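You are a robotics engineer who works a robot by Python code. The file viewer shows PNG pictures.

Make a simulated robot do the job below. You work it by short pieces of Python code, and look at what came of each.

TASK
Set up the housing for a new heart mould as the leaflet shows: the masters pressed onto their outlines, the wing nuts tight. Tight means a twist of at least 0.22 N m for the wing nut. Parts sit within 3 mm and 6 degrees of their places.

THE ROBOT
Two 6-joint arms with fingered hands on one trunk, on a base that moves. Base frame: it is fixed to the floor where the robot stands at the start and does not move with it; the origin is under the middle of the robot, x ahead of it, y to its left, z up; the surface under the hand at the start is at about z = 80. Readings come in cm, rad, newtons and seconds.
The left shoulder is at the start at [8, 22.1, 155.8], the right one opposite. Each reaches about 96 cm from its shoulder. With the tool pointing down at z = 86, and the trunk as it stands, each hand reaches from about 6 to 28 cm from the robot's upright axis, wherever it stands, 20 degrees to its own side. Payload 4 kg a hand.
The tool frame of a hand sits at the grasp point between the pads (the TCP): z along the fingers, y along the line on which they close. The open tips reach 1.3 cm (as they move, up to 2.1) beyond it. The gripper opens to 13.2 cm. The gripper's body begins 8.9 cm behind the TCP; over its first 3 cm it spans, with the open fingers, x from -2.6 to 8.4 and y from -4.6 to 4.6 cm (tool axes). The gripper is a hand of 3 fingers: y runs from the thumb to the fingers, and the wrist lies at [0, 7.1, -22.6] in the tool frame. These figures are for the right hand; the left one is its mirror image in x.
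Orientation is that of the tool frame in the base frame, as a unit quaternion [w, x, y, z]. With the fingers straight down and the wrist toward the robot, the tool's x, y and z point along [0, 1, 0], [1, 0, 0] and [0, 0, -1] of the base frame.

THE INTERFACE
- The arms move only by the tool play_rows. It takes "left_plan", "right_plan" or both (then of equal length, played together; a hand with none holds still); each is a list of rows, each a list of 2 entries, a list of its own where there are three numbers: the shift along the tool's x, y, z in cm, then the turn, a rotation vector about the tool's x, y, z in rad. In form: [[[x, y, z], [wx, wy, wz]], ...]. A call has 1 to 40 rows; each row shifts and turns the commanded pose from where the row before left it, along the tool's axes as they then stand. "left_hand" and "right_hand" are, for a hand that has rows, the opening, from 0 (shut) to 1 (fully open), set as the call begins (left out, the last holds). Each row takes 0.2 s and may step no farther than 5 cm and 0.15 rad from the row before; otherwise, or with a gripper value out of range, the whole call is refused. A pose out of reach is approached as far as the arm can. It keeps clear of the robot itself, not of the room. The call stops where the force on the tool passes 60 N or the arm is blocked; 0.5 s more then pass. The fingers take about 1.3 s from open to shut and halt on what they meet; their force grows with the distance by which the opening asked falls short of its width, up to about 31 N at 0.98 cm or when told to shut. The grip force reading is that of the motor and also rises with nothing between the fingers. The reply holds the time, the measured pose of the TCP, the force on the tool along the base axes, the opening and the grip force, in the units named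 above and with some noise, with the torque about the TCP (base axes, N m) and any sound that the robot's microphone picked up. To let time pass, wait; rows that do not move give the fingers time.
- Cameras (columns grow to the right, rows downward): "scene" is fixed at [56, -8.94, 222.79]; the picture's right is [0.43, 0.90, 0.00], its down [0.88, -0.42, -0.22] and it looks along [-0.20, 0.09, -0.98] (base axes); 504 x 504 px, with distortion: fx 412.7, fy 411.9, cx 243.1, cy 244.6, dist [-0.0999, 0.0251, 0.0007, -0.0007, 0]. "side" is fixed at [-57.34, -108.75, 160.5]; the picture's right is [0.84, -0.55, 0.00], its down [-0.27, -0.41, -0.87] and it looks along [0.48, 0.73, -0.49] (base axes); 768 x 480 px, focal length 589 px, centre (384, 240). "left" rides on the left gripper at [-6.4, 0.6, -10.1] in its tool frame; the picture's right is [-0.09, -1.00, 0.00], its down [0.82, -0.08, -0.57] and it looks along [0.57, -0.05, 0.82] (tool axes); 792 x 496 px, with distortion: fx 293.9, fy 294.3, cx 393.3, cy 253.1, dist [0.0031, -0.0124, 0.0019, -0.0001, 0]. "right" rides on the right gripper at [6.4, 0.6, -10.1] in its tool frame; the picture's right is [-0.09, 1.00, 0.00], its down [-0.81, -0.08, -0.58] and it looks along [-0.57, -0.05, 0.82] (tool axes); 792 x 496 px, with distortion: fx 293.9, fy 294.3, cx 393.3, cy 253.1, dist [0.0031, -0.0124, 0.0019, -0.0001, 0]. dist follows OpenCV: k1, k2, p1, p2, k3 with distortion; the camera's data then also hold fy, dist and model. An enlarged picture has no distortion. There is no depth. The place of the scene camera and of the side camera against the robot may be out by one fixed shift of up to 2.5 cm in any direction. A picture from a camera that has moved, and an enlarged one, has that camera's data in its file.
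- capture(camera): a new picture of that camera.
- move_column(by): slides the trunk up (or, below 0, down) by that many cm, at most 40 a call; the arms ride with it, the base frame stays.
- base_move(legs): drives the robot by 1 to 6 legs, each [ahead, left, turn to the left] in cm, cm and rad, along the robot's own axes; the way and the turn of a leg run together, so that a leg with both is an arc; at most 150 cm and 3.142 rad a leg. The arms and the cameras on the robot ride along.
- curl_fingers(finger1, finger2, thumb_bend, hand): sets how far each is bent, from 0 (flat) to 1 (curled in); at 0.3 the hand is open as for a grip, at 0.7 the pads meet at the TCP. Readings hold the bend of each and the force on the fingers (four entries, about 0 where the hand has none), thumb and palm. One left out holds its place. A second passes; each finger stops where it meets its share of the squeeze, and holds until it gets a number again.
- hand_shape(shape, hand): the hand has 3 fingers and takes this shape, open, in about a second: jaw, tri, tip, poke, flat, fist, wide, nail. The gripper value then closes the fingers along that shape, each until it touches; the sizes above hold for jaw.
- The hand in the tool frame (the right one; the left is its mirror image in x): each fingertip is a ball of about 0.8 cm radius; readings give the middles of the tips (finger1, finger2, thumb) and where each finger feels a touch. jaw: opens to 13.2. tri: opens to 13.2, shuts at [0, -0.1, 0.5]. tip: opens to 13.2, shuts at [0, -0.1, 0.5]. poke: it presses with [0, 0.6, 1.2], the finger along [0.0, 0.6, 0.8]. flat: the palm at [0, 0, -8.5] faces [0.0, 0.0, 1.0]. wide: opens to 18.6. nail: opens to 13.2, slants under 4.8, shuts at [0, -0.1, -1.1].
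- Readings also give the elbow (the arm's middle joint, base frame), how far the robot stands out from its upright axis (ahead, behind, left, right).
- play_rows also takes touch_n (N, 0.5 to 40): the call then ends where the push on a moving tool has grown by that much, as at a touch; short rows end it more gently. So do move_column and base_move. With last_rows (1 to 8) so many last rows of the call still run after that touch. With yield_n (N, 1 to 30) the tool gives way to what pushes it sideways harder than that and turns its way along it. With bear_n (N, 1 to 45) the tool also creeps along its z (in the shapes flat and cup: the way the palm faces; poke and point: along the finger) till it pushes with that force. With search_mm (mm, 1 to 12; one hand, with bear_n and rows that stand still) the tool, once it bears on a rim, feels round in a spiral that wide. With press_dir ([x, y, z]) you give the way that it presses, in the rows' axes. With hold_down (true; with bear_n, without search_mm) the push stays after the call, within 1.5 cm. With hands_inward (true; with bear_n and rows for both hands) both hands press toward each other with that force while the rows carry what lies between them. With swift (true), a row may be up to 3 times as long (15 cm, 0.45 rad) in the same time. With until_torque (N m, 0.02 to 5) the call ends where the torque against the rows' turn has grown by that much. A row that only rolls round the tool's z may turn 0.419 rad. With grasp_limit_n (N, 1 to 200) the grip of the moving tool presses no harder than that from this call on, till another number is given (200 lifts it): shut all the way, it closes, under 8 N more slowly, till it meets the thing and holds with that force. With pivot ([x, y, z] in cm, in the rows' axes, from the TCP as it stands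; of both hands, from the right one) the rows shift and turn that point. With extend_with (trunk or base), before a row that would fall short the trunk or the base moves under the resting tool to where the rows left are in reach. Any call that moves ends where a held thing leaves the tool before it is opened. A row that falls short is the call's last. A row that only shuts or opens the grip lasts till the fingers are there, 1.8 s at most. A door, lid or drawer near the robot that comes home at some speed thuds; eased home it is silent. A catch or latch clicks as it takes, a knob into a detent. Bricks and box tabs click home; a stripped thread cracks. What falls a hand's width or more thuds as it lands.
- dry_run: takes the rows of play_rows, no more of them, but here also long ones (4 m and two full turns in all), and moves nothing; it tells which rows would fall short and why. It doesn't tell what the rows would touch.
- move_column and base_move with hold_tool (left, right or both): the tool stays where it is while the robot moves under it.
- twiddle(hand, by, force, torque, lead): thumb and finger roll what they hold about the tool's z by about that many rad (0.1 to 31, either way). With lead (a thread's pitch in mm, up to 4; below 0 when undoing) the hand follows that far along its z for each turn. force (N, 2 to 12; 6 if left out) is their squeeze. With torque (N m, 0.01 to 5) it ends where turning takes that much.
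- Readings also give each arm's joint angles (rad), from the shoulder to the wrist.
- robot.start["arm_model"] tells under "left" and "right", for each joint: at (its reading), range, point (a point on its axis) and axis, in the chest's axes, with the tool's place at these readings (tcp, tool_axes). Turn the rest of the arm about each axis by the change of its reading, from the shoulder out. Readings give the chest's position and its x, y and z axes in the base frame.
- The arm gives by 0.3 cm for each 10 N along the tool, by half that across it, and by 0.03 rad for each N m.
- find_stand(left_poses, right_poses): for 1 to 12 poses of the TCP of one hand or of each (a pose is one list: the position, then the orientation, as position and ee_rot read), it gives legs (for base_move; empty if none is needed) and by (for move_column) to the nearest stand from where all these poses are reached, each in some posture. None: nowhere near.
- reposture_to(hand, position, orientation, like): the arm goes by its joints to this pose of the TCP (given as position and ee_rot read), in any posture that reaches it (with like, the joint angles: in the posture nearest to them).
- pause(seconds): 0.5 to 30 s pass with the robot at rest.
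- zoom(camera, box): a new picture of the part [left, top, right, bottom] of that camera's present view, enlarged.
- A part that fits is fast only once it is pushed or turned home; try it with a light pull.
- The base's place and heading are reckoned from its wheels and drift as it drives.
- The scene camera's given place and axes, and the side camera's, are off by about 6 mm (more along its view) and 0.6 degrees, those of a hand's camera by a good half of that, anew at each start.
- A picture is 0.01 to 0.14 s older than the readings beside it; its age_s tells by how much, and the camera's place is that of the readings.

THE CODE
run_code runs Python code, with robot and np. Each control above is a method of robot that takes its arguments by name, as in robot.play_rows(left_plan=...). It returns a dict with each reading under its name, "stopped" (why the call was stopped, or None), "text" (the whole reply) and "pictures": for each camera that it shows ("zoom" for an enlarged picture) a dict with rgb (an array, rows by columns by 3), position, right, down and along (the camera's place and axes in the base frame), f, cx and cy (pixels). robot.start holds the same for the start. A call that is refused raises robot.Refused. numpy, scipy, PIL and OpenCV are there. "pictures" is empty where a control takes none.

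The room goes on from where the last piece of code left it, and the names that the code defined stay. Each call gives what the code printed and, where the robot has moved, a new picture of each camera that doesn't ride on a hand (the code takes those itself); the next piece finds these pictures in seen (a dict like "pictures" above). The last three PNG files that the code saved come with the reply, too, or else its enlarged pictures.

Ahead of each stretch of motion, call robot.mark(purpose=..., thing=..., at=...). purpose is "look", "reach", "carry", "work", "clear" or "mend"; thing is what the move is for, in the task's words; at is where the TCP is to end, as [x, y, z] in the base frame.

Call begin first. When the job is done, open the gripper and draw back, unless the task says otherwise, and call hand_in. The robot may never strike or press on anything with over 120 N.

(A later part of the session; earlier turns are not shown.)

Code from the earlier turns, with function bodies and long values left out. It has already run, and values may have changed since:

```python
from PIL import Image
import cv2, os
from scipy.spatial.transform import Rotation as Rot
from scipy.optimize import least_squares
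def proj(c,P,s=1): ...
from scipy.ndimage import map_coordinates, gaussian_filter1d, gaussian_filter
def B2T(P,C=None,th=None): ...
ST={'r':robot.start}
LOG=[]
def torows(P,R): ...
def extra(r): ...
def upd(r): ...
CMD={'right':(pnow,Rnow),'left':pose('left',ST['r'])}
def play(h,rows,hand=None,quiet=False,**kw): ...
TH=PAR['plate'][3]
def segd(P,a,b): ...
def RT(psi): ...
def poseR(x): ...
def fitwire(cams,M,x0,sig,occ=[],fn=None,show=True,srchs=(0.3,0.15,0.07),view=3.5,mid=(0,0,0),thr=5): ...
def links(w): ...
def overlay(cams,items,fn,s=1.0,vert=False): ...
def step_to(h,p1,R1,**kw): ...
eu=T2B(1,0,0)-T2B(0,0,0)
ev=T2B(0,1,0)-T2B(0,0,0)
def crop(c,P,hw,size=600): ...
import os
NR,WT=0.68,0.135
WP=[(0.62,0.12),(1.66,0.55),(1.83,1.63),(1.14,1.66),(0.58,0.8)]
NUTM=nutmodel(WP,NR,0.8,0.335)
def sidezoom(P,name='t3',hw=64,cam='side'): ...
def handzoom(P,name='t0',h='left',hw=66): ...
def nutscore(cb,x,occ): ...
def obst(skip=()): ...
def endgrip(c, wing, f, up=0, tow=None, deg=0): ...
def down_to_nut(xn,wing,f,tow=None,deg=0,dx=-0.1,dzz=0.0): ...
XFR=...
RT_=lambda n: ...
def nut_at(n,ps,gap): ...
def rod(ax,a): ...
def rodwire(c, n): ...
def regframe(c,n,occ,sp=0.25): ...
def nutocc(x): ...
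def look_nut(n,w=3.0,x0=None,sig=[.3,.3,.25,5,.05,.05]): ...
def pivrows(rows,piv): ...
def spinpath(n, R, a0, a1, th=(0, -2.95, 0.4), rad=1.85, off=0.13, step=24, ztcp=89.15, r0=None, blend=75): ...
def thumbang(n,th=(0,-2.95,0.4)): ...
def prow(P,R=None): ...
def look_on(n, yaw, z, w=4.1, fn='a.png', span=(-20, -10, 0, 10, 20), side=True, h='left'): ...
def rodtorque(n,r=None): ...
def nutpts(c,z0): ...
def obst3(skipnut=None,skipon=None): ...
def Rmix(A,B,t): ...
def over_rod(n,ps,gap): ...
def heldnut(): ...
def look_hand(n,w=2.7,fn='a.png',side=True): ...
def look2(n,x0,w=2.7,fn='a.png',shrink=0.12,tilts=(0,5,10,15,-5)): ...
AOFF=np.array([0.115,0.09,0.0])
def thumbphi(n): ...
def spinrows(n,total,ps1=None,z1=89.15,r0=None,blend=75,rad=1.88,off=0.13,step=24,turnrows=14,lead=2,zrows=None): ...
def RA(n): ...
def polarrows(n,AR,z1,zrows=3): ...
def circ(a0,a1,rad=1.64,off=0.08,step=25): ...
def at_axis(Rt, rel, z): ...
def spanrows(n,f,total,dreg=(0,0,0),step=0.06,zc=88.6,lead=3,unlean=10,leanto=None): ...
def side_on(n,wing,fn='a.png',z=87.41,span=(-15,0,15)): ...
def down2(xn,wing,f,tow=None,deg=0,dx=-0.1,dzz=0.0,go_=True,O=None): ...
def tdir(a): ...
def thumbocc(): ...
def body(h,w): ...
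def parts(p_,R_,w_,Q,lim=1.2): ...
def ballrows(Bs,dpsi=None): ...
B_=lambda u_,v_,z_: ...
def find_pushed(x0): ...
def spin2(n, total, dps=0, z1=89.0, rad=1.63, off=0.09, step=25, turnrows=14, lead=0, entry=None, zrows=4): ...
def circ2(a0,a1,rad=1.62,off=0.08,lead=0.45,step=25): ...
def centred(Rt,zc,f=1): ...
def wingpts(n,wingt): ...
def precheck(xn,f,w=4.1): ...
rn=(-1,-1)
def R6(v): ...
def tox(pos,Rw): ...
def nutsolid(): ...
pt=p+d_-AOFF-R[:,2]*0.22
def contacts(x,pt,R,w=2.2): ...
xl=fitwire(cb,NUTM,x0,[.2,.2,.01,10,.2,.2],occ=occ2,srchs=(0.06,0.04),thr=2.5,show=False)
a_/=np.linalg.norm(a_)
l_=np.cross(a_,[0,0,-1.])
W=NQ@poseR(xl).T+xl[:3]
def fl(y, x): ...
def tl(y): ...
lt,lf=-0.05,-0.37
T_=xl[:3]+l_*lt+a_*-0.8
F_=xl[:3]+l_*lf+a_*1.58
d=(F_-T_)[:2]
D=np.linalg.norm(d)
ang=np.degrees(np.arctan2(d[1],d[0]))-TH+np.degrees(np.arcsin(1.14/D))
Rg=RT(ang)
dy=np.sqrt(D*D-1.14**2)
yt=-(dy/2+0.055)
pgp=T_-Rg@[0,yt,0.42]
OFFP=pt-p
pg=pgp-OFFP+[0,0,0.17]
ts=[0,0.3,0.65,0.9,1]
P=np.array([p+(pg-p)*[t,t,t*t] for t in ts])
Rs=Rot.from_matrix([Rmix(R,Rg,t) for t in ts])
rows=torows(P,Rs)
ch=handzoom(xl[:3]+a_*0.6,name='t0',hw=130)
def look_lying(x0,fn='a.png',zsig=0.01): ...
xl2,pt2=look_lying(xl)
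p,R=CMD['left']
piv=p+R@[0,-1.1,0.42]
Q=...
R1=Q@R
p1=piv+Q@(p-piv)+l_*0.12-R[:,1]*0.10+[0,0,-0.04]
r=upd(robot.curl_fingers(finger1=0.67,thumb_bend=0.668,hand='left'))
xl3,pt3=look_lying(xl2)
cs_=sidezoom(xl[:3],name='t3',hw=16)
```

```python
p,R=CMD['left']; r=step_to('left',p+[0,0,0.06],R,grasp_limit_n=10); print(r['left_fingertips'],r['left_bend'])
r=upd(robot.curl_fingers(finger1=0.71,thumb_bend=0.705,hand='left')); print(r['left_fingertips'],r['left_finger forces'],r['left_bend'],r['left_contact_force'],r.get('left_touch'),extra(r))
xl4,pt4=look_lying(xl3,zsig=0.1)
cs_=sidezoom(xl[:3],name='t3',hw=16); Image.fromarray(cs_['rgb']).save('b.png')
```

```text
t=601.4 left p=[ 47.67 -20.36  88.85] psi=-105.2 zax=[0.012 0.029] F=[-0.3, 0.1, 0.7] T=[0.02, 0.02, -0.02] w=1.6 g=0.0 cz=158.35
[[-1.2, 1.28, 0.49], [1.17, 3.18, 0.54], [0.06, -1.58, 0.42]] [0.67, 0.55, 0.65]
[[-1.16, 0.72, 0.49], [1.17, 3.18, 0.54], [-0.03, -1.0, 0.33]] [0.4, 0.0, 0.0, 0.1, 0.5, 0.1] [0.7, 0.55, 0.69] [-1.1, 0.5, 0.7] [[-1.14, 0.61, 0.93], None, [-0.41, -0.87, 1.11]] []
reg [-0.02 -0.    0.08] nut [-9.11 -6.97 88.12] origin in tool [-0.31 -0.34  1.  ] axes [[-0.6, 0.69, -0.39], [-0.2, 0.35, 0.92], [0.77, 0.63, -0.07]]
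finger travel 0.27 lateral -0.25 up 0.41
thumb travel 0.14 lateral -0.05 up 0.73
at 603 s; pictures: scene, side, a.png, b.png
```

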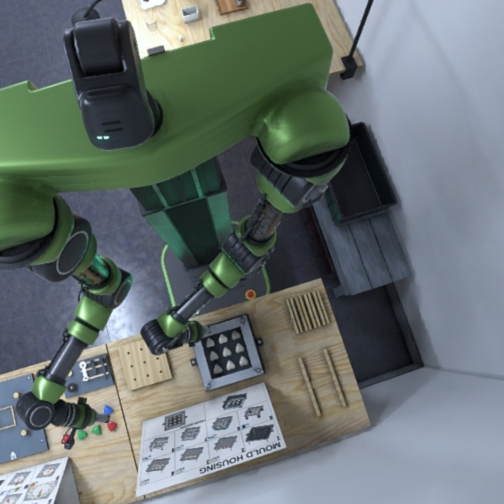

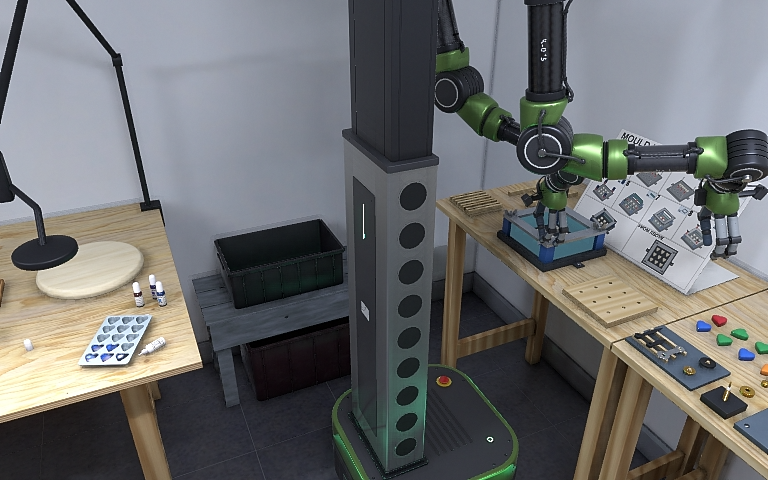

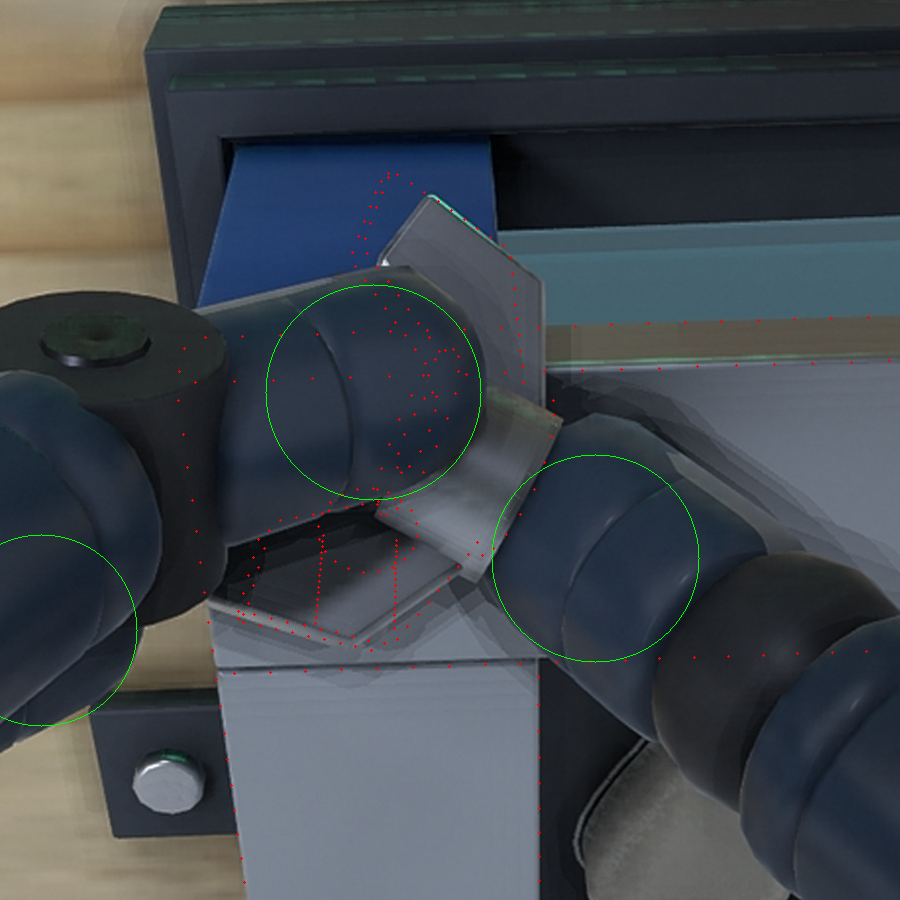

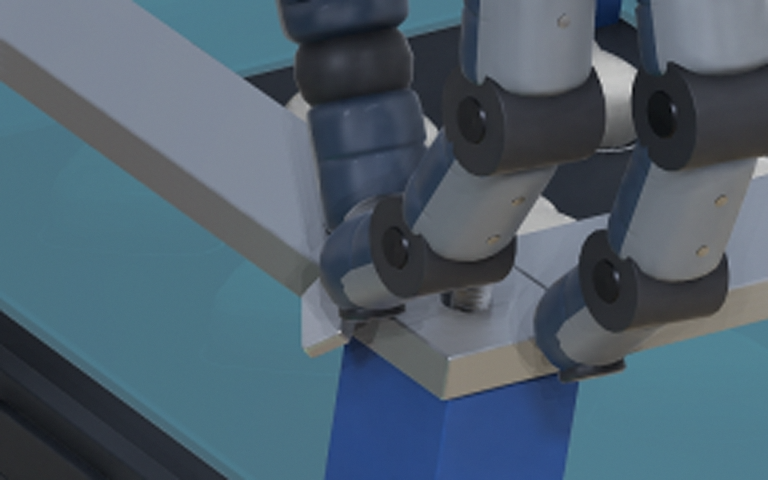

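```python
def camreg(x0,hw=130):
    p,R=CMD['left']; tips=ST['r']['left_fingertips']; L=links(tips[0][1]*2-1.44); L2=links(tips[1][1]*2-1.44); L3=links(-tips[2][1]*2-1.66)
    occ=[(p+R@a,p+R@b,r_+0.02) for f in (L[1],L2[0],L3[2]) for a,b,r_ in f]
    c=handzoom(x0[:3]+poseR(x0)[:,2]*0.5,hw=hw); c['position']=np.array(c['position'])-AOFF-0.1*R[:,0]
    c2,M1=regframe(c,rn,occ+nutocc(x0),0.15); d=c2['position']-c['position']; pt=p+d-AOFF-R[:,2]*0.22
    cs=sidezoom(x0[:3],name='t3',hw=16); cs2,M2=regframe(cs,rn,occ+nutocc(x0),0.1)
    return c2,cs2,pt,[(a+pt-p,b+pt-p,r_-0.06) for a,b,r_ in occ]
c2,cs2,pt,occ2=camreg(xl3,hw=80); ctr=xl3[:3]+poseR(xl3)[:,2]*0.5
qh=crop(c2,ctr,2.3,900); qs=crop(cs2,ctr,2.3,900)
g=lambda im:(255*(im/255.)**0.6).astype(np.uint8)
Image.fromarray(np.hstack([g(qh['rgb']),g(qs['rgb'])])).save('a.png')
```

```text
at 603 s; pictures: a.png
```

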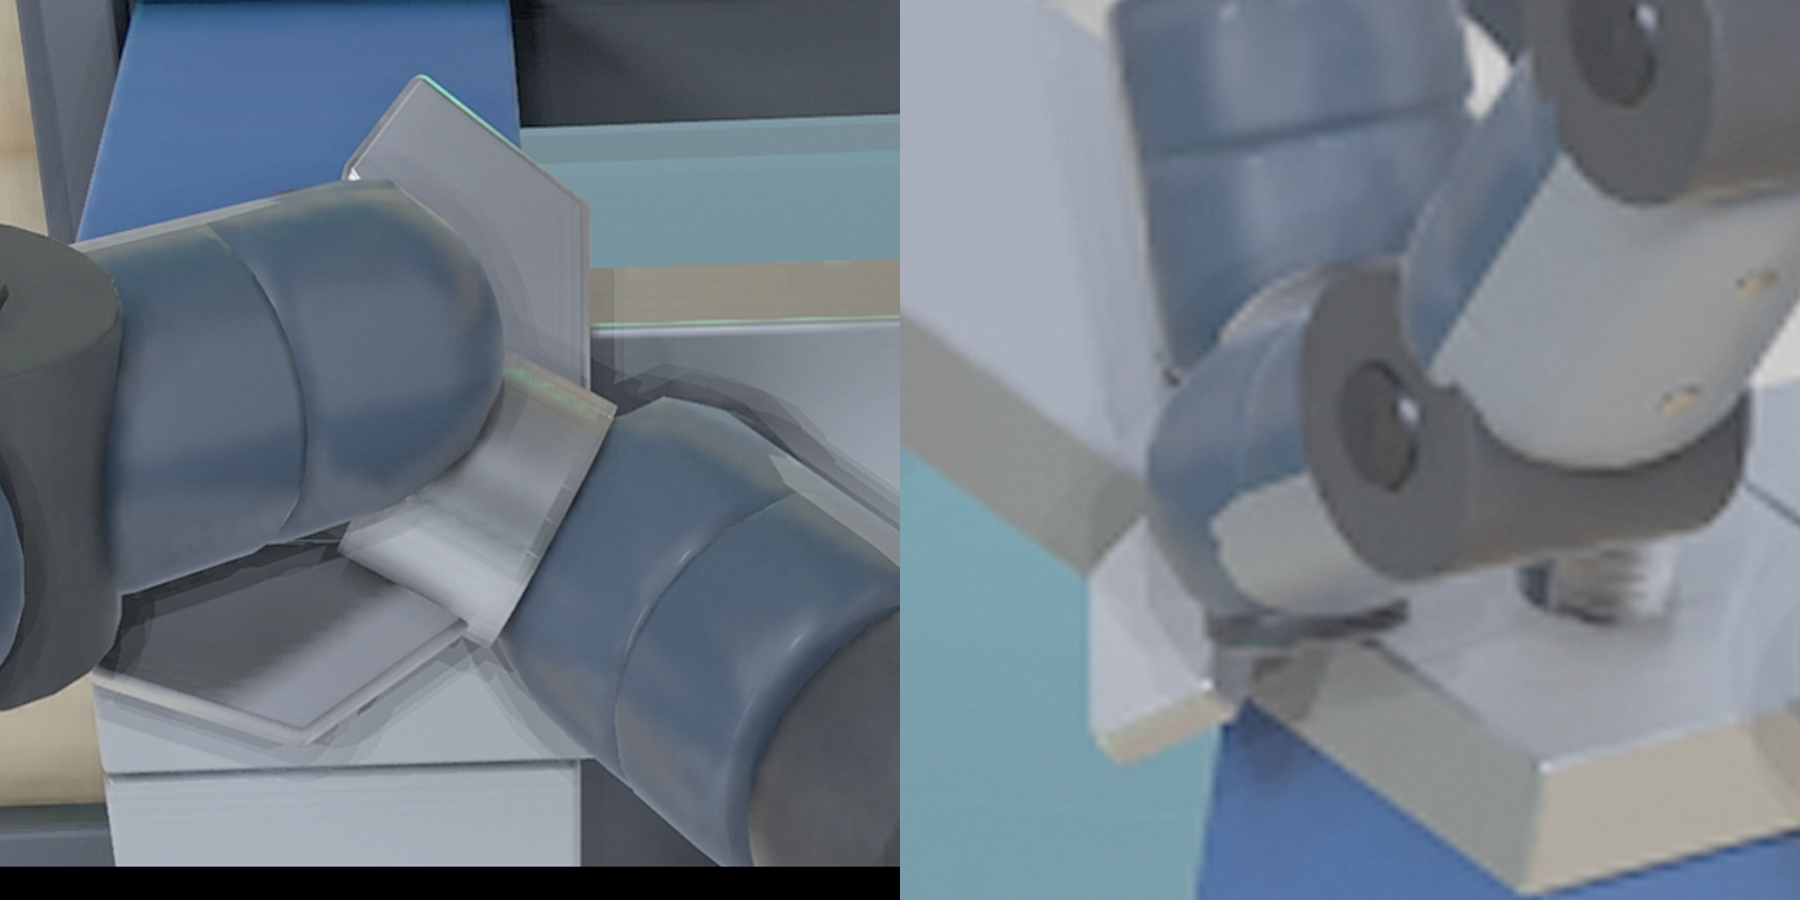

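```python
Rn0=poseR(xl3)
sgn=np.sign(Rn0[:,1]@(c2['position']-xl3[:3]))
wp=lambda s,i,y:[s*WP[i][0],y*WT*sgn,WP[i][1]]
Ph=np.array([wp(1,2,1),wp(1,1,1),wp(1,3,1),wp(-1,1,1),wp(-1,0,1),wp(-1,1,-1)]); uh=np.array([(423,78),(584,203),(353,170),(306,730),(467,622),(303,744)],float)
Ps=np.array([wp(1,2,1),wp(1,2,-1),wp(1,1,1),wp(1,3,1)]); us=np.array([(1095,738),(1117,764),(1090,577),(1210,685)],float)-[900,0]
f=lambda x:np.r_[(proj(qh,Ph@poseR(x).T+x[:3])-uh).ravel(),(proj(qs,Ps@poseR(x).T+x[:3])-us).ravel()*0.7]
s=least_squares(f,xl3,x_scale=[.1,.1,.1,2,.02,.02]); print(s.fun.round(0)); x=s.x
cb=[dict(q,rgb=gaussian_filter(q['rgb'],(1.5,1.5,0))) for q in (qh,qs)]
xl4=fitwire(cb,NUTM,x,[.1,.1,.1,5,.1,.1],occ=occ2,srchs=(0.06,0.04),thr=2.5,show=False)
p,R=CMD['left']; tips=ST['r']['left_fingertips']
for x in (xl3,s.x,xl4):
    Rn=poseR(x); print(B2T(x[:3]).round(2),'axis',Rn[:,2].round(2),'wing',Rn[:,0].round(2),'finger in nut',(Rn.T@(pt+R@tips[0]-x[:3])).round(2),'thumb in nut',(Rn.T@(pt+R@tips[2]-x[:3])).round(2))
contacts(xl4,pt,R,0.2)
ims=[]
for q in (qh,qs): overlay([dict(q,rgb=g(q['rgb']))],[(NUTM,xl4)],'tmp_.png'); ims.append(np.array(Image.open('tmp_.png')))
os.remove('tmp_.png'); Image.fromarray(np.hstack(ims)).save('a.png'); print(ST['r']['text'])
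```

```text
[ -2.  -2.   4.   1.   4.   5.  -3.  10.   7. -18.  -9.  10.  -3.   4.   7.   4.   0.   5.  -9.  -7.]
[-9.11 -6.96 88.13] axis [-0.55 -0.83 -0.04] wing [-0.55  0.4  -0.73] finger in nut [-0.07 -0.67  1.25] thumb in nut [-0.55 -0.37 -0.73]
[-9.05 -6.97 88.42] axis [-0.59 -0.78 -0.23] wing [-0.41  0.53 -0.75] finger in nut [-0.09 -0.62  1.25] thumb in nut [-0.18 -0.15 -0.76]
[-9.03 -6.92 88.34] axis [-0.58 -0.79 -0.21] wing [-0.42  0.51 -0.75] finger in nut [-0.13 -0.66  1.29] thumb in nut [-0.26 -0.19 -0.72]
   hub frame 0.1 rod 0.35 [-0.43  0.53  0.8 ] {'f+0': 0.39, 'f-0': -0.18, 'f-1': 1.19, 'th0': -0.14, 'th1': 1.17} z 87.51 89.01
   w+ frame -0.01 rod 1.31 [0.59 0.14 0.82] {'f-0': 0.29, 'th0': 0.4} z 86.55 87.93
   w- frame 1.12 rod 0.12 [-1.27  0.14  0.66] {'f+0': 0.06, 'f+1': 0.22, 'f-0': 0.08, 'f-1': 0.42, 'th0': 0.07} z 88.53 89.56
t: 602.6
left_position: [47.7, -20.39, 88.82]
left_ee_rot: [-0.015, 0.991, -0.131, 0.004]
left_contact_force: [-1.1, 0.5, 0.7]
left_mean force: [-1.02, 0.2, 3.48]
left_wrist_torque: [-0.01, 0.0, -0.02]
left_width: 0.59
left_finger_force: 0.1
left_shape: fingers
left_bend: [0.7, 0.55, 0.69]
left_finger forces: [0.4, 0.0, 0.0, 0.1, 0.5, 0.1]
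left_fingertips: [[-1.16, 0.72, 0.49], [1.17, 3.18, 0.54], [-0.03, -1.0, 0.33]]
left_touch: [[-1.14, 0.61, 0.93], -, [-0.41, -0.87, 1.11]]
left_joint angles: [-1.138, 0.19, 0.0, 1.166, -0.394, -1.972, -0.593]
left_elbow: [36.12, 3.63, 122.16]
right_position: [57.02, -56.11, 99.89]
right_ee_rot: [0.029, 0.953, -0.291, 0.079]
right_contact_force: [0.3, 0.7, 0.2]
right_mean force: [0.12, -0.02, -0.01]
right_wrist_torque: [-0.03, -0.02, 0.01]
right_width: 3.68
right_finger_force: 0.0
right_shape: tip
right_bend: [0.59, 0.59, 0.59]
right_finger forces: [0.0, 0.0, 0.0, 0.0, 0.0, 0.1]
right_fingertips: [[1.27, 2.64, 0.53], [-1.17, 2.64, 0.52], [-0.01, -2.64, 0.39]]
right_joint angles: [0.766, -0.012, 0.0, 1.738, 0.716, -1.761, 1.323]
right_elbow: [28.53, -32.14, 120.77]
trunk travel left (down, up): [-83.6, 0.4]
robot x, y, heading: [22.07, -6.75, -0.141]
stands out: [47.9, 29.0, 31.4, 55.1]
chest position: [22.04, -6.92, 158.35]
chest axes: [[0.99, -0.1412, -0.0009], [0.1412, 0.99, 0.0013], [0.0007, -0.0014, 1.0]]
at 603 s; pictures: a.png
```

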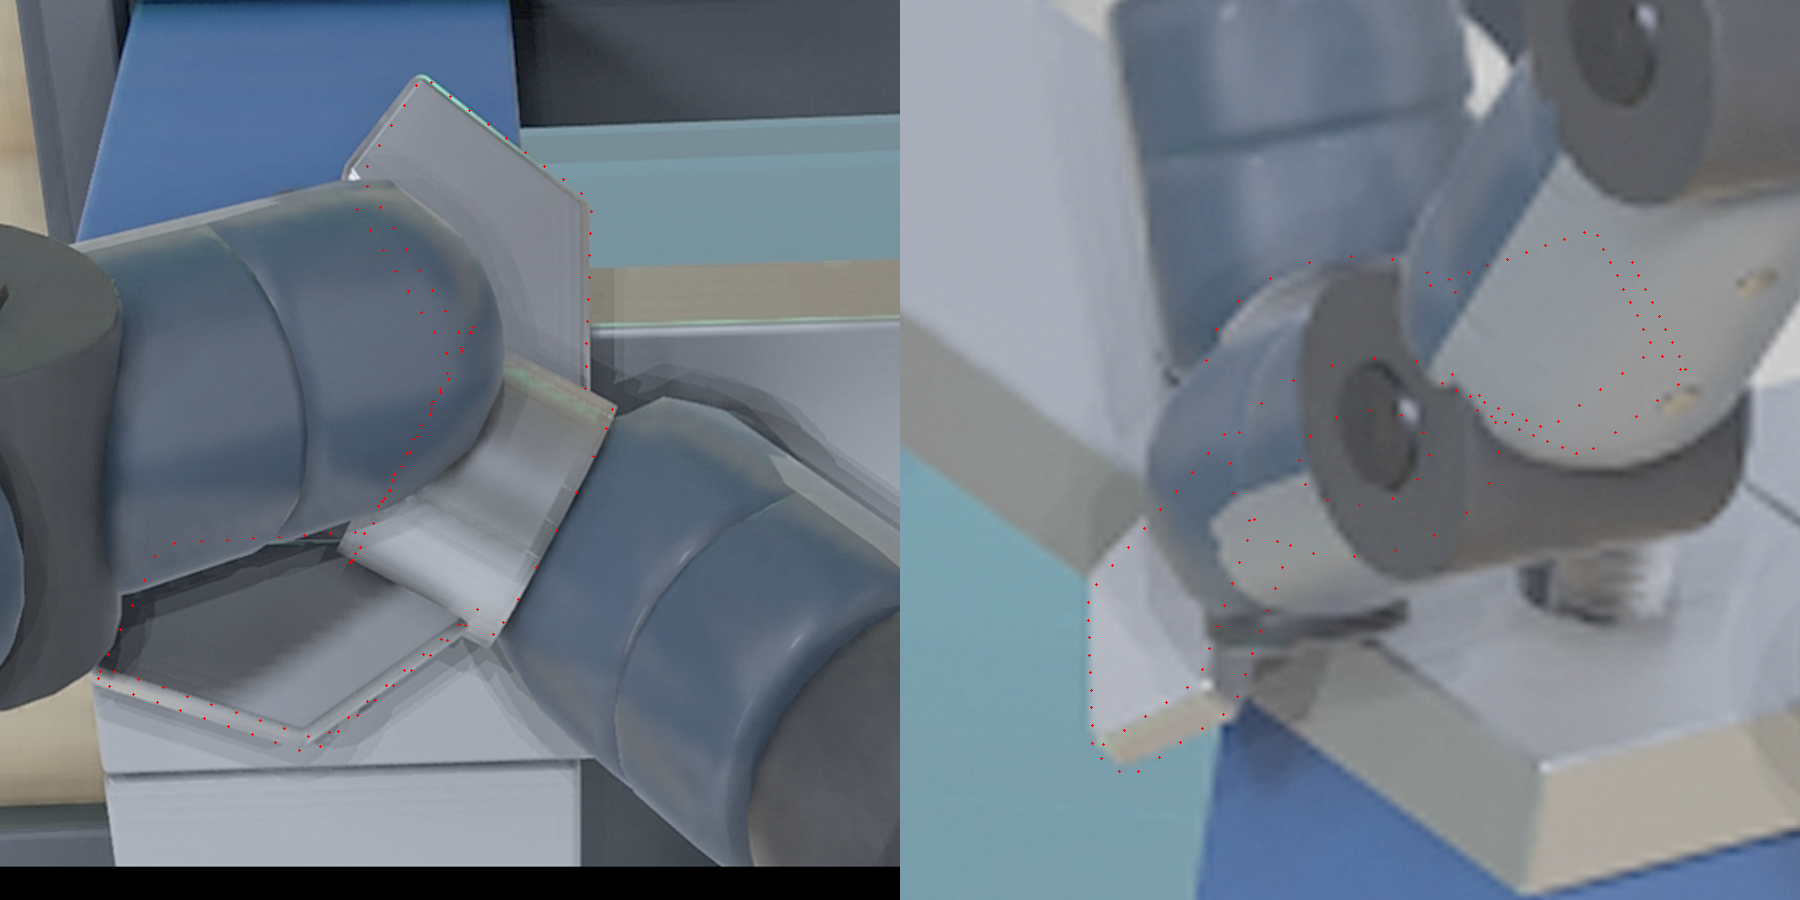

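```python
for L_ in LOG[-45:]:
    if 'left_fingertips' in L_: print(L_['t'],L_['left_width'],L_['left_finger_force'],L_['left_finger forces'],L_['left_fingertips'],L_.get('left_touch'),L_['left_bend'])
print([ (L_['t'],L_['left_bend'],L_['left_finger forces']) for L_ in LOG if L_.get('left_shape')=='fingers'][:40])
```

```text
497.8 4.21 0.0 [0.1, 0.1, 0.0, 0.0, 0.1, 0.1] [[-1.23, 2.88, 0.51], [1.13, 2.9, 0.47], [0.02, -2.98, 0.39]] None [0.57, 0.58, 0.57]
499.7 4.21 0.1 [0.1, 0.1, 0.0, 0.0, 0.1, 0.1] [[-1.23, 2.88, 0.51], [1.13, 2.9, 0.47], [0.02, -2.98, 0.39]] None [0.57, 0.58, 0.57]
501.6 2.19 0.0 [0.0, 0.0, 0.0, 0.0, 0.0, 0.0] [[-1.12, 1.85, 0.57], [1.24, 1.93, 0.48], [-0.04, -2.03, 0.35]] None [0.63, 0.63, 0.63]
503.8 2.22 0.1 [0.0, 0.9, 0.1, 0.0, 0.1, 0.1] [[-1.12, 1.85, 0.57], [1.24, 1.93, 0.48], [-0.04, -2.03, 0.35]] [None, [0.66, 1.84, 1.4], None] [0.63, 0.63, 0.63]
505.4 2.22 0.0 [0.0, 2.6, 0.1, 0.0, 0.1, 0.0] [[-1.12, 1.85, 0.57], [1.24, 1.93, 0.48], [-0.04, -2.03, 0.35]] [None, [1.55, 1.77, 1.34], None] [0.63, 0.64, 0.63]
507.4 2.25 0.0 [0.0, 0.0, 0.0, 0.0, 0.0, 0.0] [[-1.12, 1.85, 0.57], [1.24, 1.93, 0.48], [-0.04, -2.03, 0.35]] None [0.63, 0.63, 0.63]
508.8 6.04 0.1 [0.1, 0.0, 0.1, 0.1, 0.0, 0.1] [[-1.12, 1.85, 0.57], [1.24, 1.93, 0.48], [-0.02, -5.67, 0.61]] None [0.63, 0.63, 0.37]
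510.7 8.01 0.1 [0.0, 0.0, 0.0, 0.0, 0.0, 0.0] [[-1.12, 1.85, 0.57], [1.24, 1.93, 0.48], [0.11, -7.51, 0.37]] None [0.63, 0.63, 0.25]
513.3 8.08 0.1 [0.0, 0.0, 0.0, 0.1, 0.5, 0.0] [[-1.12, 1.85, 0.57], [1.24, 1.93, 0.48], [-0.04, -7.54, 0.34]] [None, None, [-0.26, -7.76, 1.1]] [0.63, 0.63, 0.3]
514.9 8.23 1.6 [0.0, 0.1, 0.0, 0.0, 3.0, 0.0] [[-1.12, 1.85, 0.57], [1.24, 1.93, 0.48], [0.0, -7.81, 0.3]] [None, None, [0.11, -7.69, 0.84]] [0.63, 0.63, 0.3]
517.0 8.16 0.0 [0.0, 0.0, 0.0, 0.0, 0.1, 0.0] [[-1.12, 1.85, 0.57], [1.24, 1.93, 0.48], [0.02, -7.69, 0.29]] None [0.63, 0.63, 0.3]
519.4 8.16 0.0 [0.0, 0.0, 0.1, 0.0, 0.1, 0.1] [[-1.12, 1.85, 0.57], [1.24, 1.93, 0.48], [0.02, -7.69, 0.29]] None [0.63, 0.63, 0.3]
521.5 8.16 0.0 [0.0, 0.0, 0.1, 0.0, 0.1, 0.0] [[-1.12, 1.85, 0.57], [1.24, 1.93, 0.48], [0.02, -7.69, 0.29]] None [0.63, 0.63, 0.3]
523.4 8.16 0.6 [0.1, 0.1, 0.1, 0.0, 0.1, 0.0] [[-1.12, 1.85, 0.57], [1.24, 1.93, 0.48], [0.02, -7.69, 0.29]] None [0.63, 0.63, 0.3]
524.4 8.16 0.0 [0.0, 0.0, 0.1, 0.0, 0.0, 0.1] [[-1.12, 1.85, 0.57], [1.24, 1.93, 0.48], [0.02, -7.69, 0.29]] None [0.63, 0.63, 0.3]
526.4 4.18 0.1 [0.0, 0.0, 0.0, 0.0, 0.0, 0.1] [[-1.13, 2.81, 0.46], [1.17, 2.8, 0.44], [-0.07, -2.92, 0.42]] None [0.58, 0.58, 0.57]
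528.2 4.17 0.0 [0.1, 0.1, 0.0, 0.1, 0.0, 0.1] [[-1.13, 2.81, 0.46], [1.17, 2.8, 0.44], [-0.07, -2.92, 0.42]] None [0.58, 0.58, 0.57]
529.6 2.74 9.9 [0.0, 6.8, 0.0, 0.1, 6.8, 0.0] [[-1.19, 1.36, 0.3], [1.21, 2.51, 0.49], [0.11, -2.07, 0.34]] [None, [1.01, 1.86, 0.37], [0.21, -1.38, 0.15]] [0.67, 0.6, 0.62]
532.2 2.7 10.0 [0.0, 7.0, 0.1, 0.0, 7.0, 0.0] [[-1.21, 1.31, 0.3], [1.21, 2.51, 0.49], [0.11, -2.07, 0.34]] [None, [0.99, 1.96, 0.33], [0.24, -1.4, 0.22]] [0.68, 0.6, 0.62]
535.0 2.53 9.4 [0.0, 7.4, 0.1, 0.0, 7.6, 0.0] [[-1.21, 1.31, 0.3], [1.14, 2.39, 0.5], [-0.06, -2.18, 0.37]] [None, [1.0, 1.81, 0.51], [0.18, -1.44, 0.3]] [0.68, 0.61, 0.62]
542.2 4.17 0.1 [0.0, 0.0, 0.0, 0.0, 4.2, 0.1] [[-1.28, 2.83, 0.5], [1.26, 2.87, 0.53], [-0.01, -2.98, 0.45]] [None, None, [-0.38, -2.77, 0.22]] [0.58, 0.57, 0.57]
550.3 4.28 0.0 [0.0, 0.0, 0.0, 0.0, 2.1, 0.0] [[-1.28, 2.83, 0.5], [1.26, 2.87, 0.53], [0.0, -3.11, 0.43]] [None, None, [0.78, -3.95, -0.3]] [0.58, 0.57, 0.57]
560.5 4.26 0.1 [0.0, 0.0, 0.0, 0.0, 5.8, 0.0] [[-1.28, 2.83, 0.5], [1.26, 2.87, 0.53], [0.0, -3.11, 0.43]] [None, None, [-0.06, -2.62, 0.42]] [0.58, 0.57, 0.57]
562.5 4.48 0.1 [0.0, 0.0, 0.0, 0.0, 17.9, 0.1] [[-1.28, 2.83, 0.5], [1.26, 2.87, 0.53], [-0.07, -3.4, 0.5]] [None, None, [-0.28, -3.04, 0.5]] [0.58, 0.57, 0.56]
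563.9 3.73 0.1 [0.0, 0.0, 0.0, 0.0, 10.9, 0.1] [[-1.28, 2.83, 0.5], [1.26, 2.87, 0.53], [-0.06, -2.2, 0.2]] [None, None, [-0.35, -3.26, 0.08]] [0.58, 0.57, 0.6]
566.6 4.5 0.0 [0.0, 0.0, 0.1, 0.0, 0.0, 0.0] [[-1.17, 2.99, 0.48], [1.21, 2.98, 0.48], [0.0, -3.27, 0.38]] None [0.56, 0.57, 0.56]
568.0 4.5 0.1 [0.0, 0.0, 0.1, 0.0, 0.0, 0.1] [[-1.17, 2.99, 0.48], [1.21, 2.98, 0.48], [0.0, -3.27, 0.38]] None [0.56, 0.57, 0.56]
573.3 1.51 0.4 [0.1, 5.9, 0.1, 0.0, 6.6, 0.1] [[-1.18, 1.54, 0.48], [1.2, 1.43, 0.5], [0.03, -1.49, 0.29]] [None, [0.59, 1.38, 0.48], [0.72, -1.51, 0.17]] [0.66, 0.66, 0.65]
574.5 1.51 0.7 [0.1, 12.4, 0.0, 0.0, 12.8, 0.1] [[-1.18, 1.54, 0.48], [1.2, 1.43, 0.5], [0.03, -1.49, 0.29]] [None, [0.56, 1.46, 0.38], [0.59, -1.58, 0.21]] [0.66, 0.66, 0.65]
579.2 4.16 0.1 [0.0, 0.0, 0.0, 0.0, 0.0, 0.0] [[-1.22, 2.89, 0.48], [1.27, 2.84, 0.52], [0.0, -3.08, 0.37]] None [0.58, 0.57, 0.57]
580.8 4.16 0.0 [0.0, 0.0, 0.0, 0.0, 0.0, 0.1] [[-1.22, 2.89, 0.48], [1.27, 2.84, 0.52], [0.0, -3.08, 0.37]] None [0.58, 0.57, 0.57]
582.6 4.16 0.1 [0.1, 0.0, 0.0, 0.1, 0.0, 0.1] [[-1.22, 2.89, 0.48], [1.27, 2.84, 0.52], [0.0, -3.08, 0.37]] None [0.58, 0.57, 0.57]
584.5 2.78 4.8 [0.0, 3.1, 0.0, 0.0, 3.2, 0.1] [[-1.11, 1.92, 0.47], [1.16, 2.34, 0.49], [-0.01, -2.25, 0.39]] [None, [0.96, 1.79, 0.46], [0.01, -1.55, 0.28]] [0.63, 0.61, 0.62]
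585.5 3.65 0.0 [0.0, 0.1, 0.0, 0.0, 0.1, 0.0] [[-1.22, 2.53, 0.48], [1.23, 2.67, 0.63], [0.01, -2.66, 0.43]] None [0.59, 0.58, 0.59]
586.2 3.68 0.1 [0.0, 0.0, 0.0, 0.1, 0.0, 0.0] [[-1.22, 2.53, 0.48], [1.23, 2.67, 0.63], [0.01, -2.66, 0.43]] None [0.59, 0.58, 0.59]
587.3 2.65 10.1 [0.0, 7.1, 0.0, 0.0, 7.2, 0.1] [[-1.23, 1.5, 0.28], [1.15, 2.39, 0.62], [0.01, -2.03, 0.35]] [None, [1.09, 1.81, 0.57], [0.16, -1.39, 0.29]] [0.67, 0.6, 0.62]
589.4 2.64 10.0 [0.1, 7.3, 0.0, 0.0, 7.3, 0.1] [[-1.17, 1.35, 0.28], [1.15, 2.39, 0.62], [0.01, -2.03, 0.35]] [None, [1.0, 1.94, 0.48], [0.28, -1.44, 0.36]] [0.67, 0.6, 0.62]
593.8 2.65 10.6 [0.0, 8.1, 0.0, 0.0, 7.9, 0.0] [[-1.17, 1.35, 0.28], [1.24, 2.39, 0.47], [-0.01, -2.1, 0.35]] [None, [0.97, 1.86, 0.35], [0.16, -1.38, 0.26]] [0.67, 0.61, 0.62]
596.6 2.21 0.1 [0.0, 0.0, 0.0, 0.1, 0.0, 0.0] [[-1.11, 1.83, 0.47], [1.2, 1.79, 0.56], [-0.03, -2.02, 0.44]] None [0.64, 0.64, 0.63]
597.7 2.43 0.1 [0.0, 0.0, 0.0, 0.0, 0.0, 0.0] [[-1.11, 1.83, 0.47], [1.17, 3.18, 0.54], [-0.03, -2.02, 0.44]] None [0.64, 0.56, 0.63]
598.9 2.43 0.1 [0.0, 0.1, 0.0, 0.0, 0.0, 0.0] [[-1.11, 1.83, 0.47], [1.17, 3.18, 0.54], [-0.03, -2.02, 0.44]] None [0.64, 0.55, 0.63]
600.2 2.44 0.1 [0.0, 0.0, 0.0, 0.0, 0.1, 0.0] [[-1.11, 1.83, 0.47], [1.17, 3.18, 0.54], [-0.03, -2.02, 0.44]] None [0.64, 0.55, 0.63]
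601.1 1.63 0.0 [0.0, 0.0, 0.0, 0.0, 0.0, 0.0] [[-1.2, 1.28, 0.49], [1.17, 3.18, 0.54], [0.06, -1.58, 0.42]] None [0.67, 0.55, 0.65]
601.4 1.6 0.0 [0.0, 0.0, 0.1, 0.0, 0.0, 0.0] [[-1.2, 1.28, 0.49], [1.17, 3.18, 0.54], [0.06, -1.58, 0.42]] None [0.67, 0.55, 0.65]
602.6 0.59 0.1 [0.4, 0.0, 0.0, 0.1, 0.5, 0.1] [[-1.16, 0.72, 0.49], [1.17, 3.18, 0.54], [-0.03, -1.0, 0.33]] [[-1.14, 0.61, 0.93], None, [-0.41, -0.87, 1.11]] [0.7, 0.55, 0.69]
[(369.3, [0.51, 0.58, 0.58], [0.0, 1.0, 0.1, 0.1, 0.0, 0.0]), (370.4, [0.48, 0.58, 0.58], [0.0, 0.0, 0.0, 0.0, 0.0, 0.0]), (508.8, [0.63, 0.63, 0.37], [0.1, 0.0, 0.1, 0.1, 0.0, 0.1]), (510.7, [0.63, 0.63, 0.25], [0.0, 0.0, 0.0, 0.0, 0.0, 0.0]), (513.3, [0.63, 0.63, 0.3], [0.0, 0.0, 0.0, 0.1, 0.5, 0.0]), (514.9, [0.63, 0.63, 0.3], [0.0, 0.1, 0.0, 0.0, 3.0, 0.0]), (517.0, [0.63, 0.63, 0.3], [0.0, 0.0, 0.0, 0.0, 0.1, 0.0]), (519.4, [0.63, 0.63, 0.3], [0.0, 0.0, 0.1, 0.0, 0.1, 0.1]), (521.5, [0.63, 0.63, 0.3], [0.0, 0.0, 0.1, 0.0, 0.1, 0.0]), (523.4, [0.63, 0.63, 0.3], [0.1, 0.1, 0.1, 0.0, 0.1, 0.0]), (524.4, [0.63, 0.63, 0.3], [0.0, 0.0, 0.1, 0.0, 0.0, 0.1]), (597.7, [0.64, 0.56, 0.63], [0.0, 0.0, 0.0, 0.0, 0.0, 0.0]), (598.9, [0.64, 0.55, 0.63], [0.0, 0.1, 0.0, 0.0, 0.0, 0.0]), (600.2, [0.64, 0.55, 0.63], [0.0, 0.0, 0.0, 0.0, 0.1, 0.0]), (601.1, [0.67, 0.55, 0.65], [0.0, 0.0, 0.0, 0.0, 0.0, 0.0]), (601.4, [0.67, 0.55, 0.65], [0.0, 0.0, 0.1, 0.0, 0.0, 0.0]), (602.6, [0.7, 0.55, 0.69], [0.4, 0.0, 0.0, 0.1, 0.5, 0.1])]
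at 603 s; pictures: none, as the robot has not moved
```

```python
r=upd(robot.curl_fingers(finger1=0.735,thumb_bend=0.725,hand='left')); print(r['left_fingertips'],r['left_finger forces'],r['left_finger_force'],r['left_bend'],r['left_contact_force'],r.get('left_mean force'),r.get('left_touch'),extra(r))
def refit(x0,fn='a.png',reg=True,starts=None):
    p,R=CMD['left']; tips=ST['r']['left_fingertips']
    c2,cs2,pt,occ2=camreg(x0,hw=80); ctr=x0[:3]+poseR(x0)[:,2]*0.5; qh=crop(c2,ctr,2.3,600); qs=crop(cs2,ctr,2.3,600)
    cb=[dict(q,rgb=gaussian_filter(q['rgb'],(1.2,1.2,0))) for q in (qh,qs)]; res=[]; rng=np.random.default_rng(0)
    for k in range(14):
        d=rng.normal(size=6)*[.08,.08,.08,6,.1,.1]*(k>0); x=fitwire(cb,NUTM,x0+d,[.2,.2,.2,10,.2,.2],occ=occ2,srchs=(0.15,0.08,0.05),thr=2.5,show=False); res.append((nutscore(cb,x,occ2),x))
    res.sort(key=lambda a:-a[0]); x=res[0][1]; Rn=poseR(x)
    print([round(a,2) for a,b in res[:5]],B2T(x[:3]).round(2),'axis',Rn[:,2].round(2),'wing',Rn[:,0].round(2),'finger in nut',(Rn.T@(pt+R@tips[0]-x[:3])).round(2),'thumb in nut',(Rn.T@(pt+R@tips[2]-x[:3])).round(2))
    ims=[]
    for q in (crop(c2,ctr,2.3,900),crop(cs2,ctr,2.3,900)): overlay([dict(q,rgb=g(q['rgb']))],[(NUTM,x)],'tmp_.png'); ims.append(np.array(Image.open('tmp_.png')))
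    os.remove('tmp_.png'); Image.fromarray(np.hstack(ims)).save(fn); return x,pt
xl5,pt=refit(xl4)
```

```text
[[-1.18, 0.14, 0.14], [1.17, 3.18, 0.54], [-0.02, -0.68, 0.39]] [2.5, 0.0, 0.0, 0.0, 2.7, 0.0] 2.5 [0.73, 0.55, 0.71] [0.3, -0.2, 3.1] [-0.53, 0.01, 1.18] [[-1.07, -0.01, 0.28], None, [-0.29, -0.47, 0.34]] []
[np.float64(1.16), np.float64(1.14), np.float64(1.13), np.float64(1.13), np.float64(1.11)] [-9.02 -6.97 88.37] axis [-0.6  -0.78 -0.17] wing [-0.51  0.53 -0.67] finger in nut [ 0.   -1.    0.73] thumb in nut [-0.27 -0.17 -0.42]
at 604 s; pictures: scene, side, a.png
```

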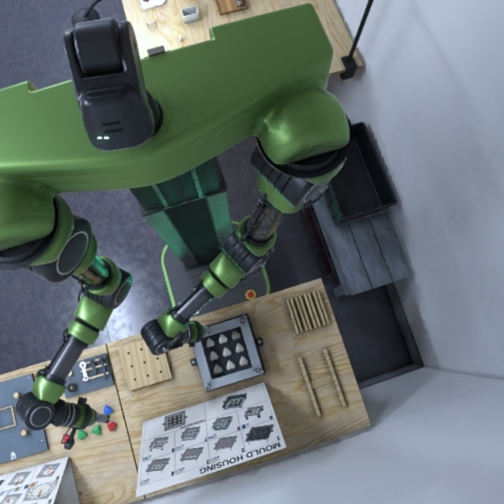

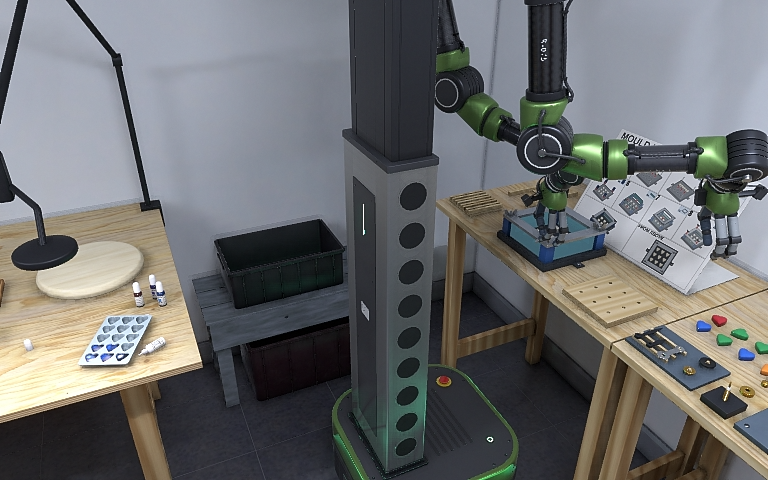

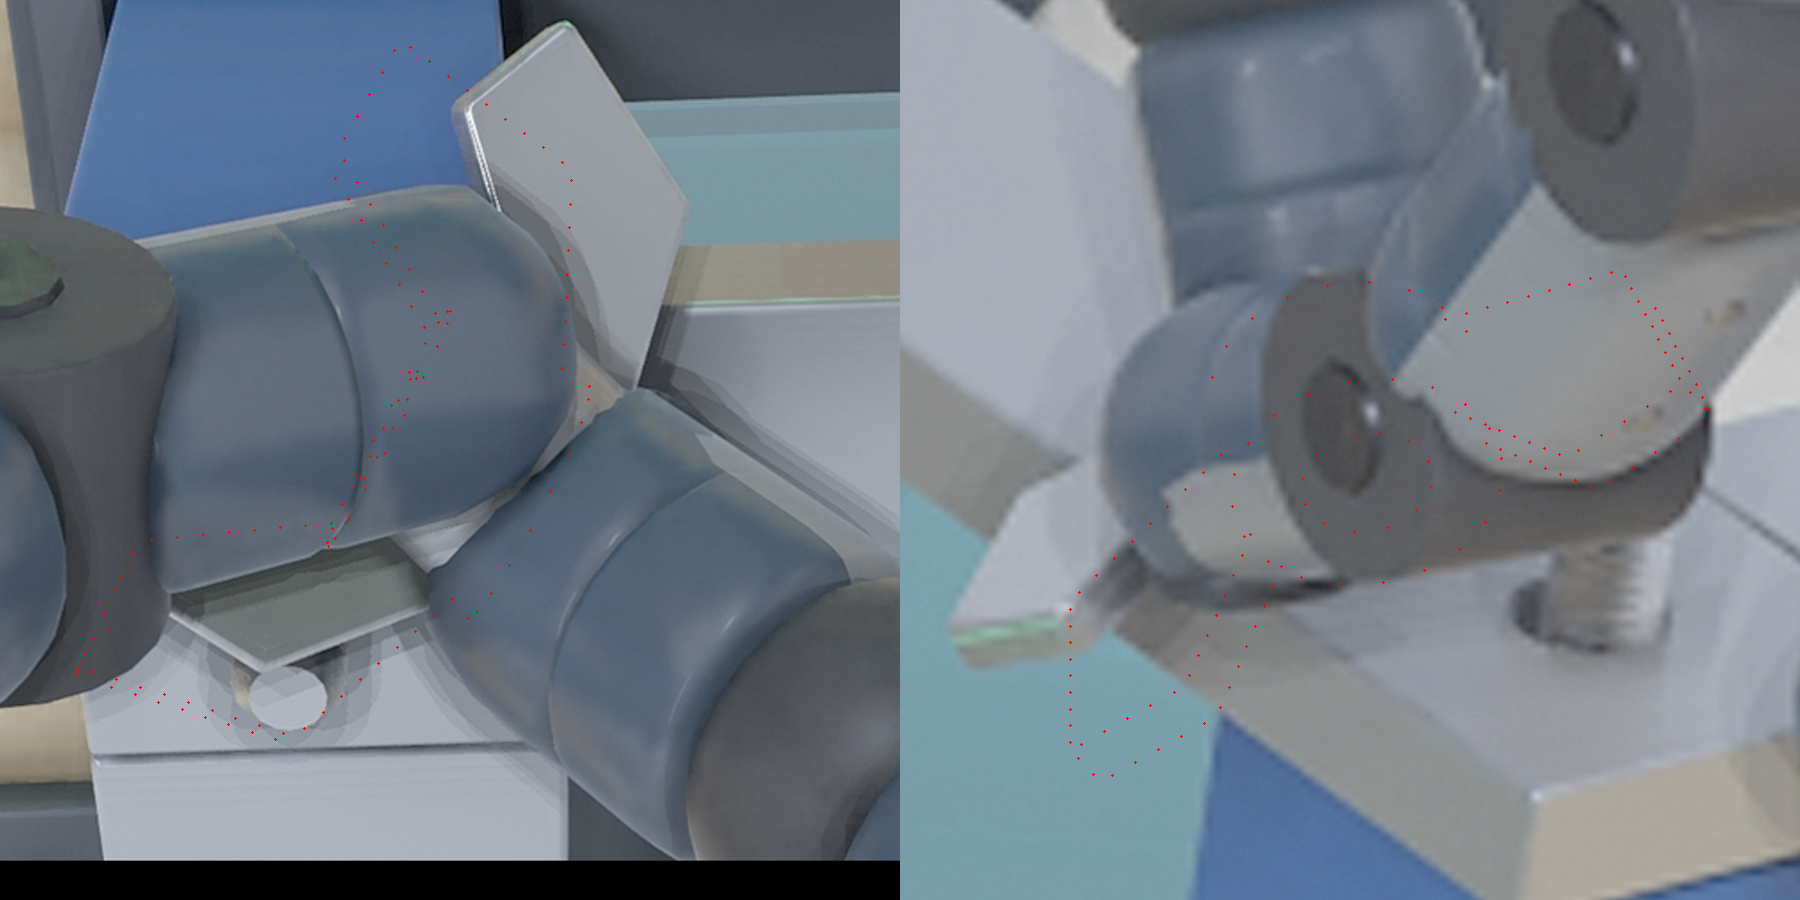

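```python
c2,cs2,pt,occ2=camreg(xl4,hw=80); ctr=xl4[:3]+poseR(xl4)[:,2]*0.5; qh=crop(c2,ctr,2.3,900); qs=crop(cs2,ctr,2.3,900)
Ph=np.array([wp(1,2,1),wp(1,1,1),wp(1,3,1),wp(1,0,1),wp(-1,1,1),wp(-1,0,1)]); uh=np.array([(567,22),(688,212),(467,100),(635,388),(262,668),(430,607)],float)
Ps=np.array([wp(1,2,1),wp(1,2,-1),wp(1,1,1),wp(1,3,1)]); us=np.array([(952,632),(968,668),(1028,488),(1065,618)],float)-[900,0]
f=lambda x:np.r_[(proj(qh,Ph@poseR(x).T+x[:3])-uh).ravel(),(proj(qs,Ps@poseR(x).T+x[:3])-us).ravel()*0.7]
s=least_squares(f,xl4,x_scale=[.1,.1,.1,2,.02,.02]); print(s.fun.round(0)); x=s.x
cb=[dict(q,rgb=gaussian_filter(q['rgb'],(1.5,1.5,0))) for q in (qh,qs)]
xl5=fitwire(cb,NUTM,x,[.1,.1,.1,5,.1,.1],occ=occ2,srchs=(0.06,0.04),thr=2.5,show=False)
p,R=CMD['left']; tips=ST['r']['left_fingertips']
def tbd(v): return np.array([v@eu,v@ev,v[2]]) if len(eu)==3 else np.array([v[:2]@eu,v[:2]@ev,v[2]])
for x in (xl3,xl4,s.x,xl5):
    Rn=poseR(x); print(B2T(x[:3]).round(2),'axis',tbd(Rn[:,2]).round(2),'wing',tbd(Rn[:,0]).round(2),'CM',B2T(x[:3]+Rn[:,2]*0.65).round(2),'finger in nut',(Rn.T@(pt+R@tips[0]-x[:3])).round(2),'thumb in nut',(Rn.T@(pt+R@tips[2]-x[:3])).round(2))
contacts(xl5,pt,R,-0.7)
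print([B2T(pt+R@t_).round(2) for t_ in tips])
ims=[]
for q in (qh,qs): overlay([dict(q,rgb=g(q['rgb']))],[(NUTM,xl5)],'tmp_.png'); ims.append(np.array(Image.open('tmp_.png')))
os.remove('tmp_.png'); Image.fromarray(np.hstack(ims)).save('a.png')
```

```text
[  0.  -1.   4. -10.   4.  12. -19.  19. -14.   8.  22. -24.  -3.   3.   3.   4.  -9.   2.   1.  -8.]
[-9.11 -6.96 88.13] axis [-0.41 -0.91 -0.04] wing [-0.61  0.31 -0.73] CM [-9.38 -7.55 88.1 ] finger in nut [-0.2  -1.08  0.72] thumb in nut [-0.58 -0.27 -0.41]
[-9.03 -6.92 88.34] axis [-0.45 -0.87 -0.21] wing [-0.5   0.44 -0.75] CM [-9.32 -7.48 88.21] finger in nut [-0.18 -1.02  0.72] thumb in nut [-0.33 -0.12 -0.4 ]
[-9.02 -6.89 88.5 ] axis [-0.7  -0.68 -0.24] wing [-0.49  0.69 -0.53] CM [-9.47 -7.33 88.34] finger in nut [-0.1  -0.79  0.91] thumb in nut [-0.12 -0.12 -0.37]
[-9.   -6.87 88.47] axis [-0.7  -0.68 -0.22] wing [-0.49  0.68 -0.54] CM [-9.46 -7.31 88.33] finger in nut [-0.12 -0.79  0.95] thumb in nut [-0.14 -0.16 -0.35]
   hub frame 0.22 rod 0.53 [-0.56  0.38  0.32] {'f+0': 0.63, 'f-0': 0.16} z 87.63 89.13
   w+ frame 0.21 rod 1.63 [0.59 0.14 0.46] {'f-0': 0.62} z 87.02 88.21
   w- frame 1.09 rod 0.07 [-1.43  0.14  0.46] {'f+0': 0.1, 'f+1': 0.7, 'f-0': -0.25, 'f-1': 0.36} z 88.5 89.35
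[array([-10.02,  -7.38,  88.97]), array([ -8.03, -10.65,  88.47]), array([-8.77, -6.69, 88.75])]
at 604 s; pictures: a.png
```

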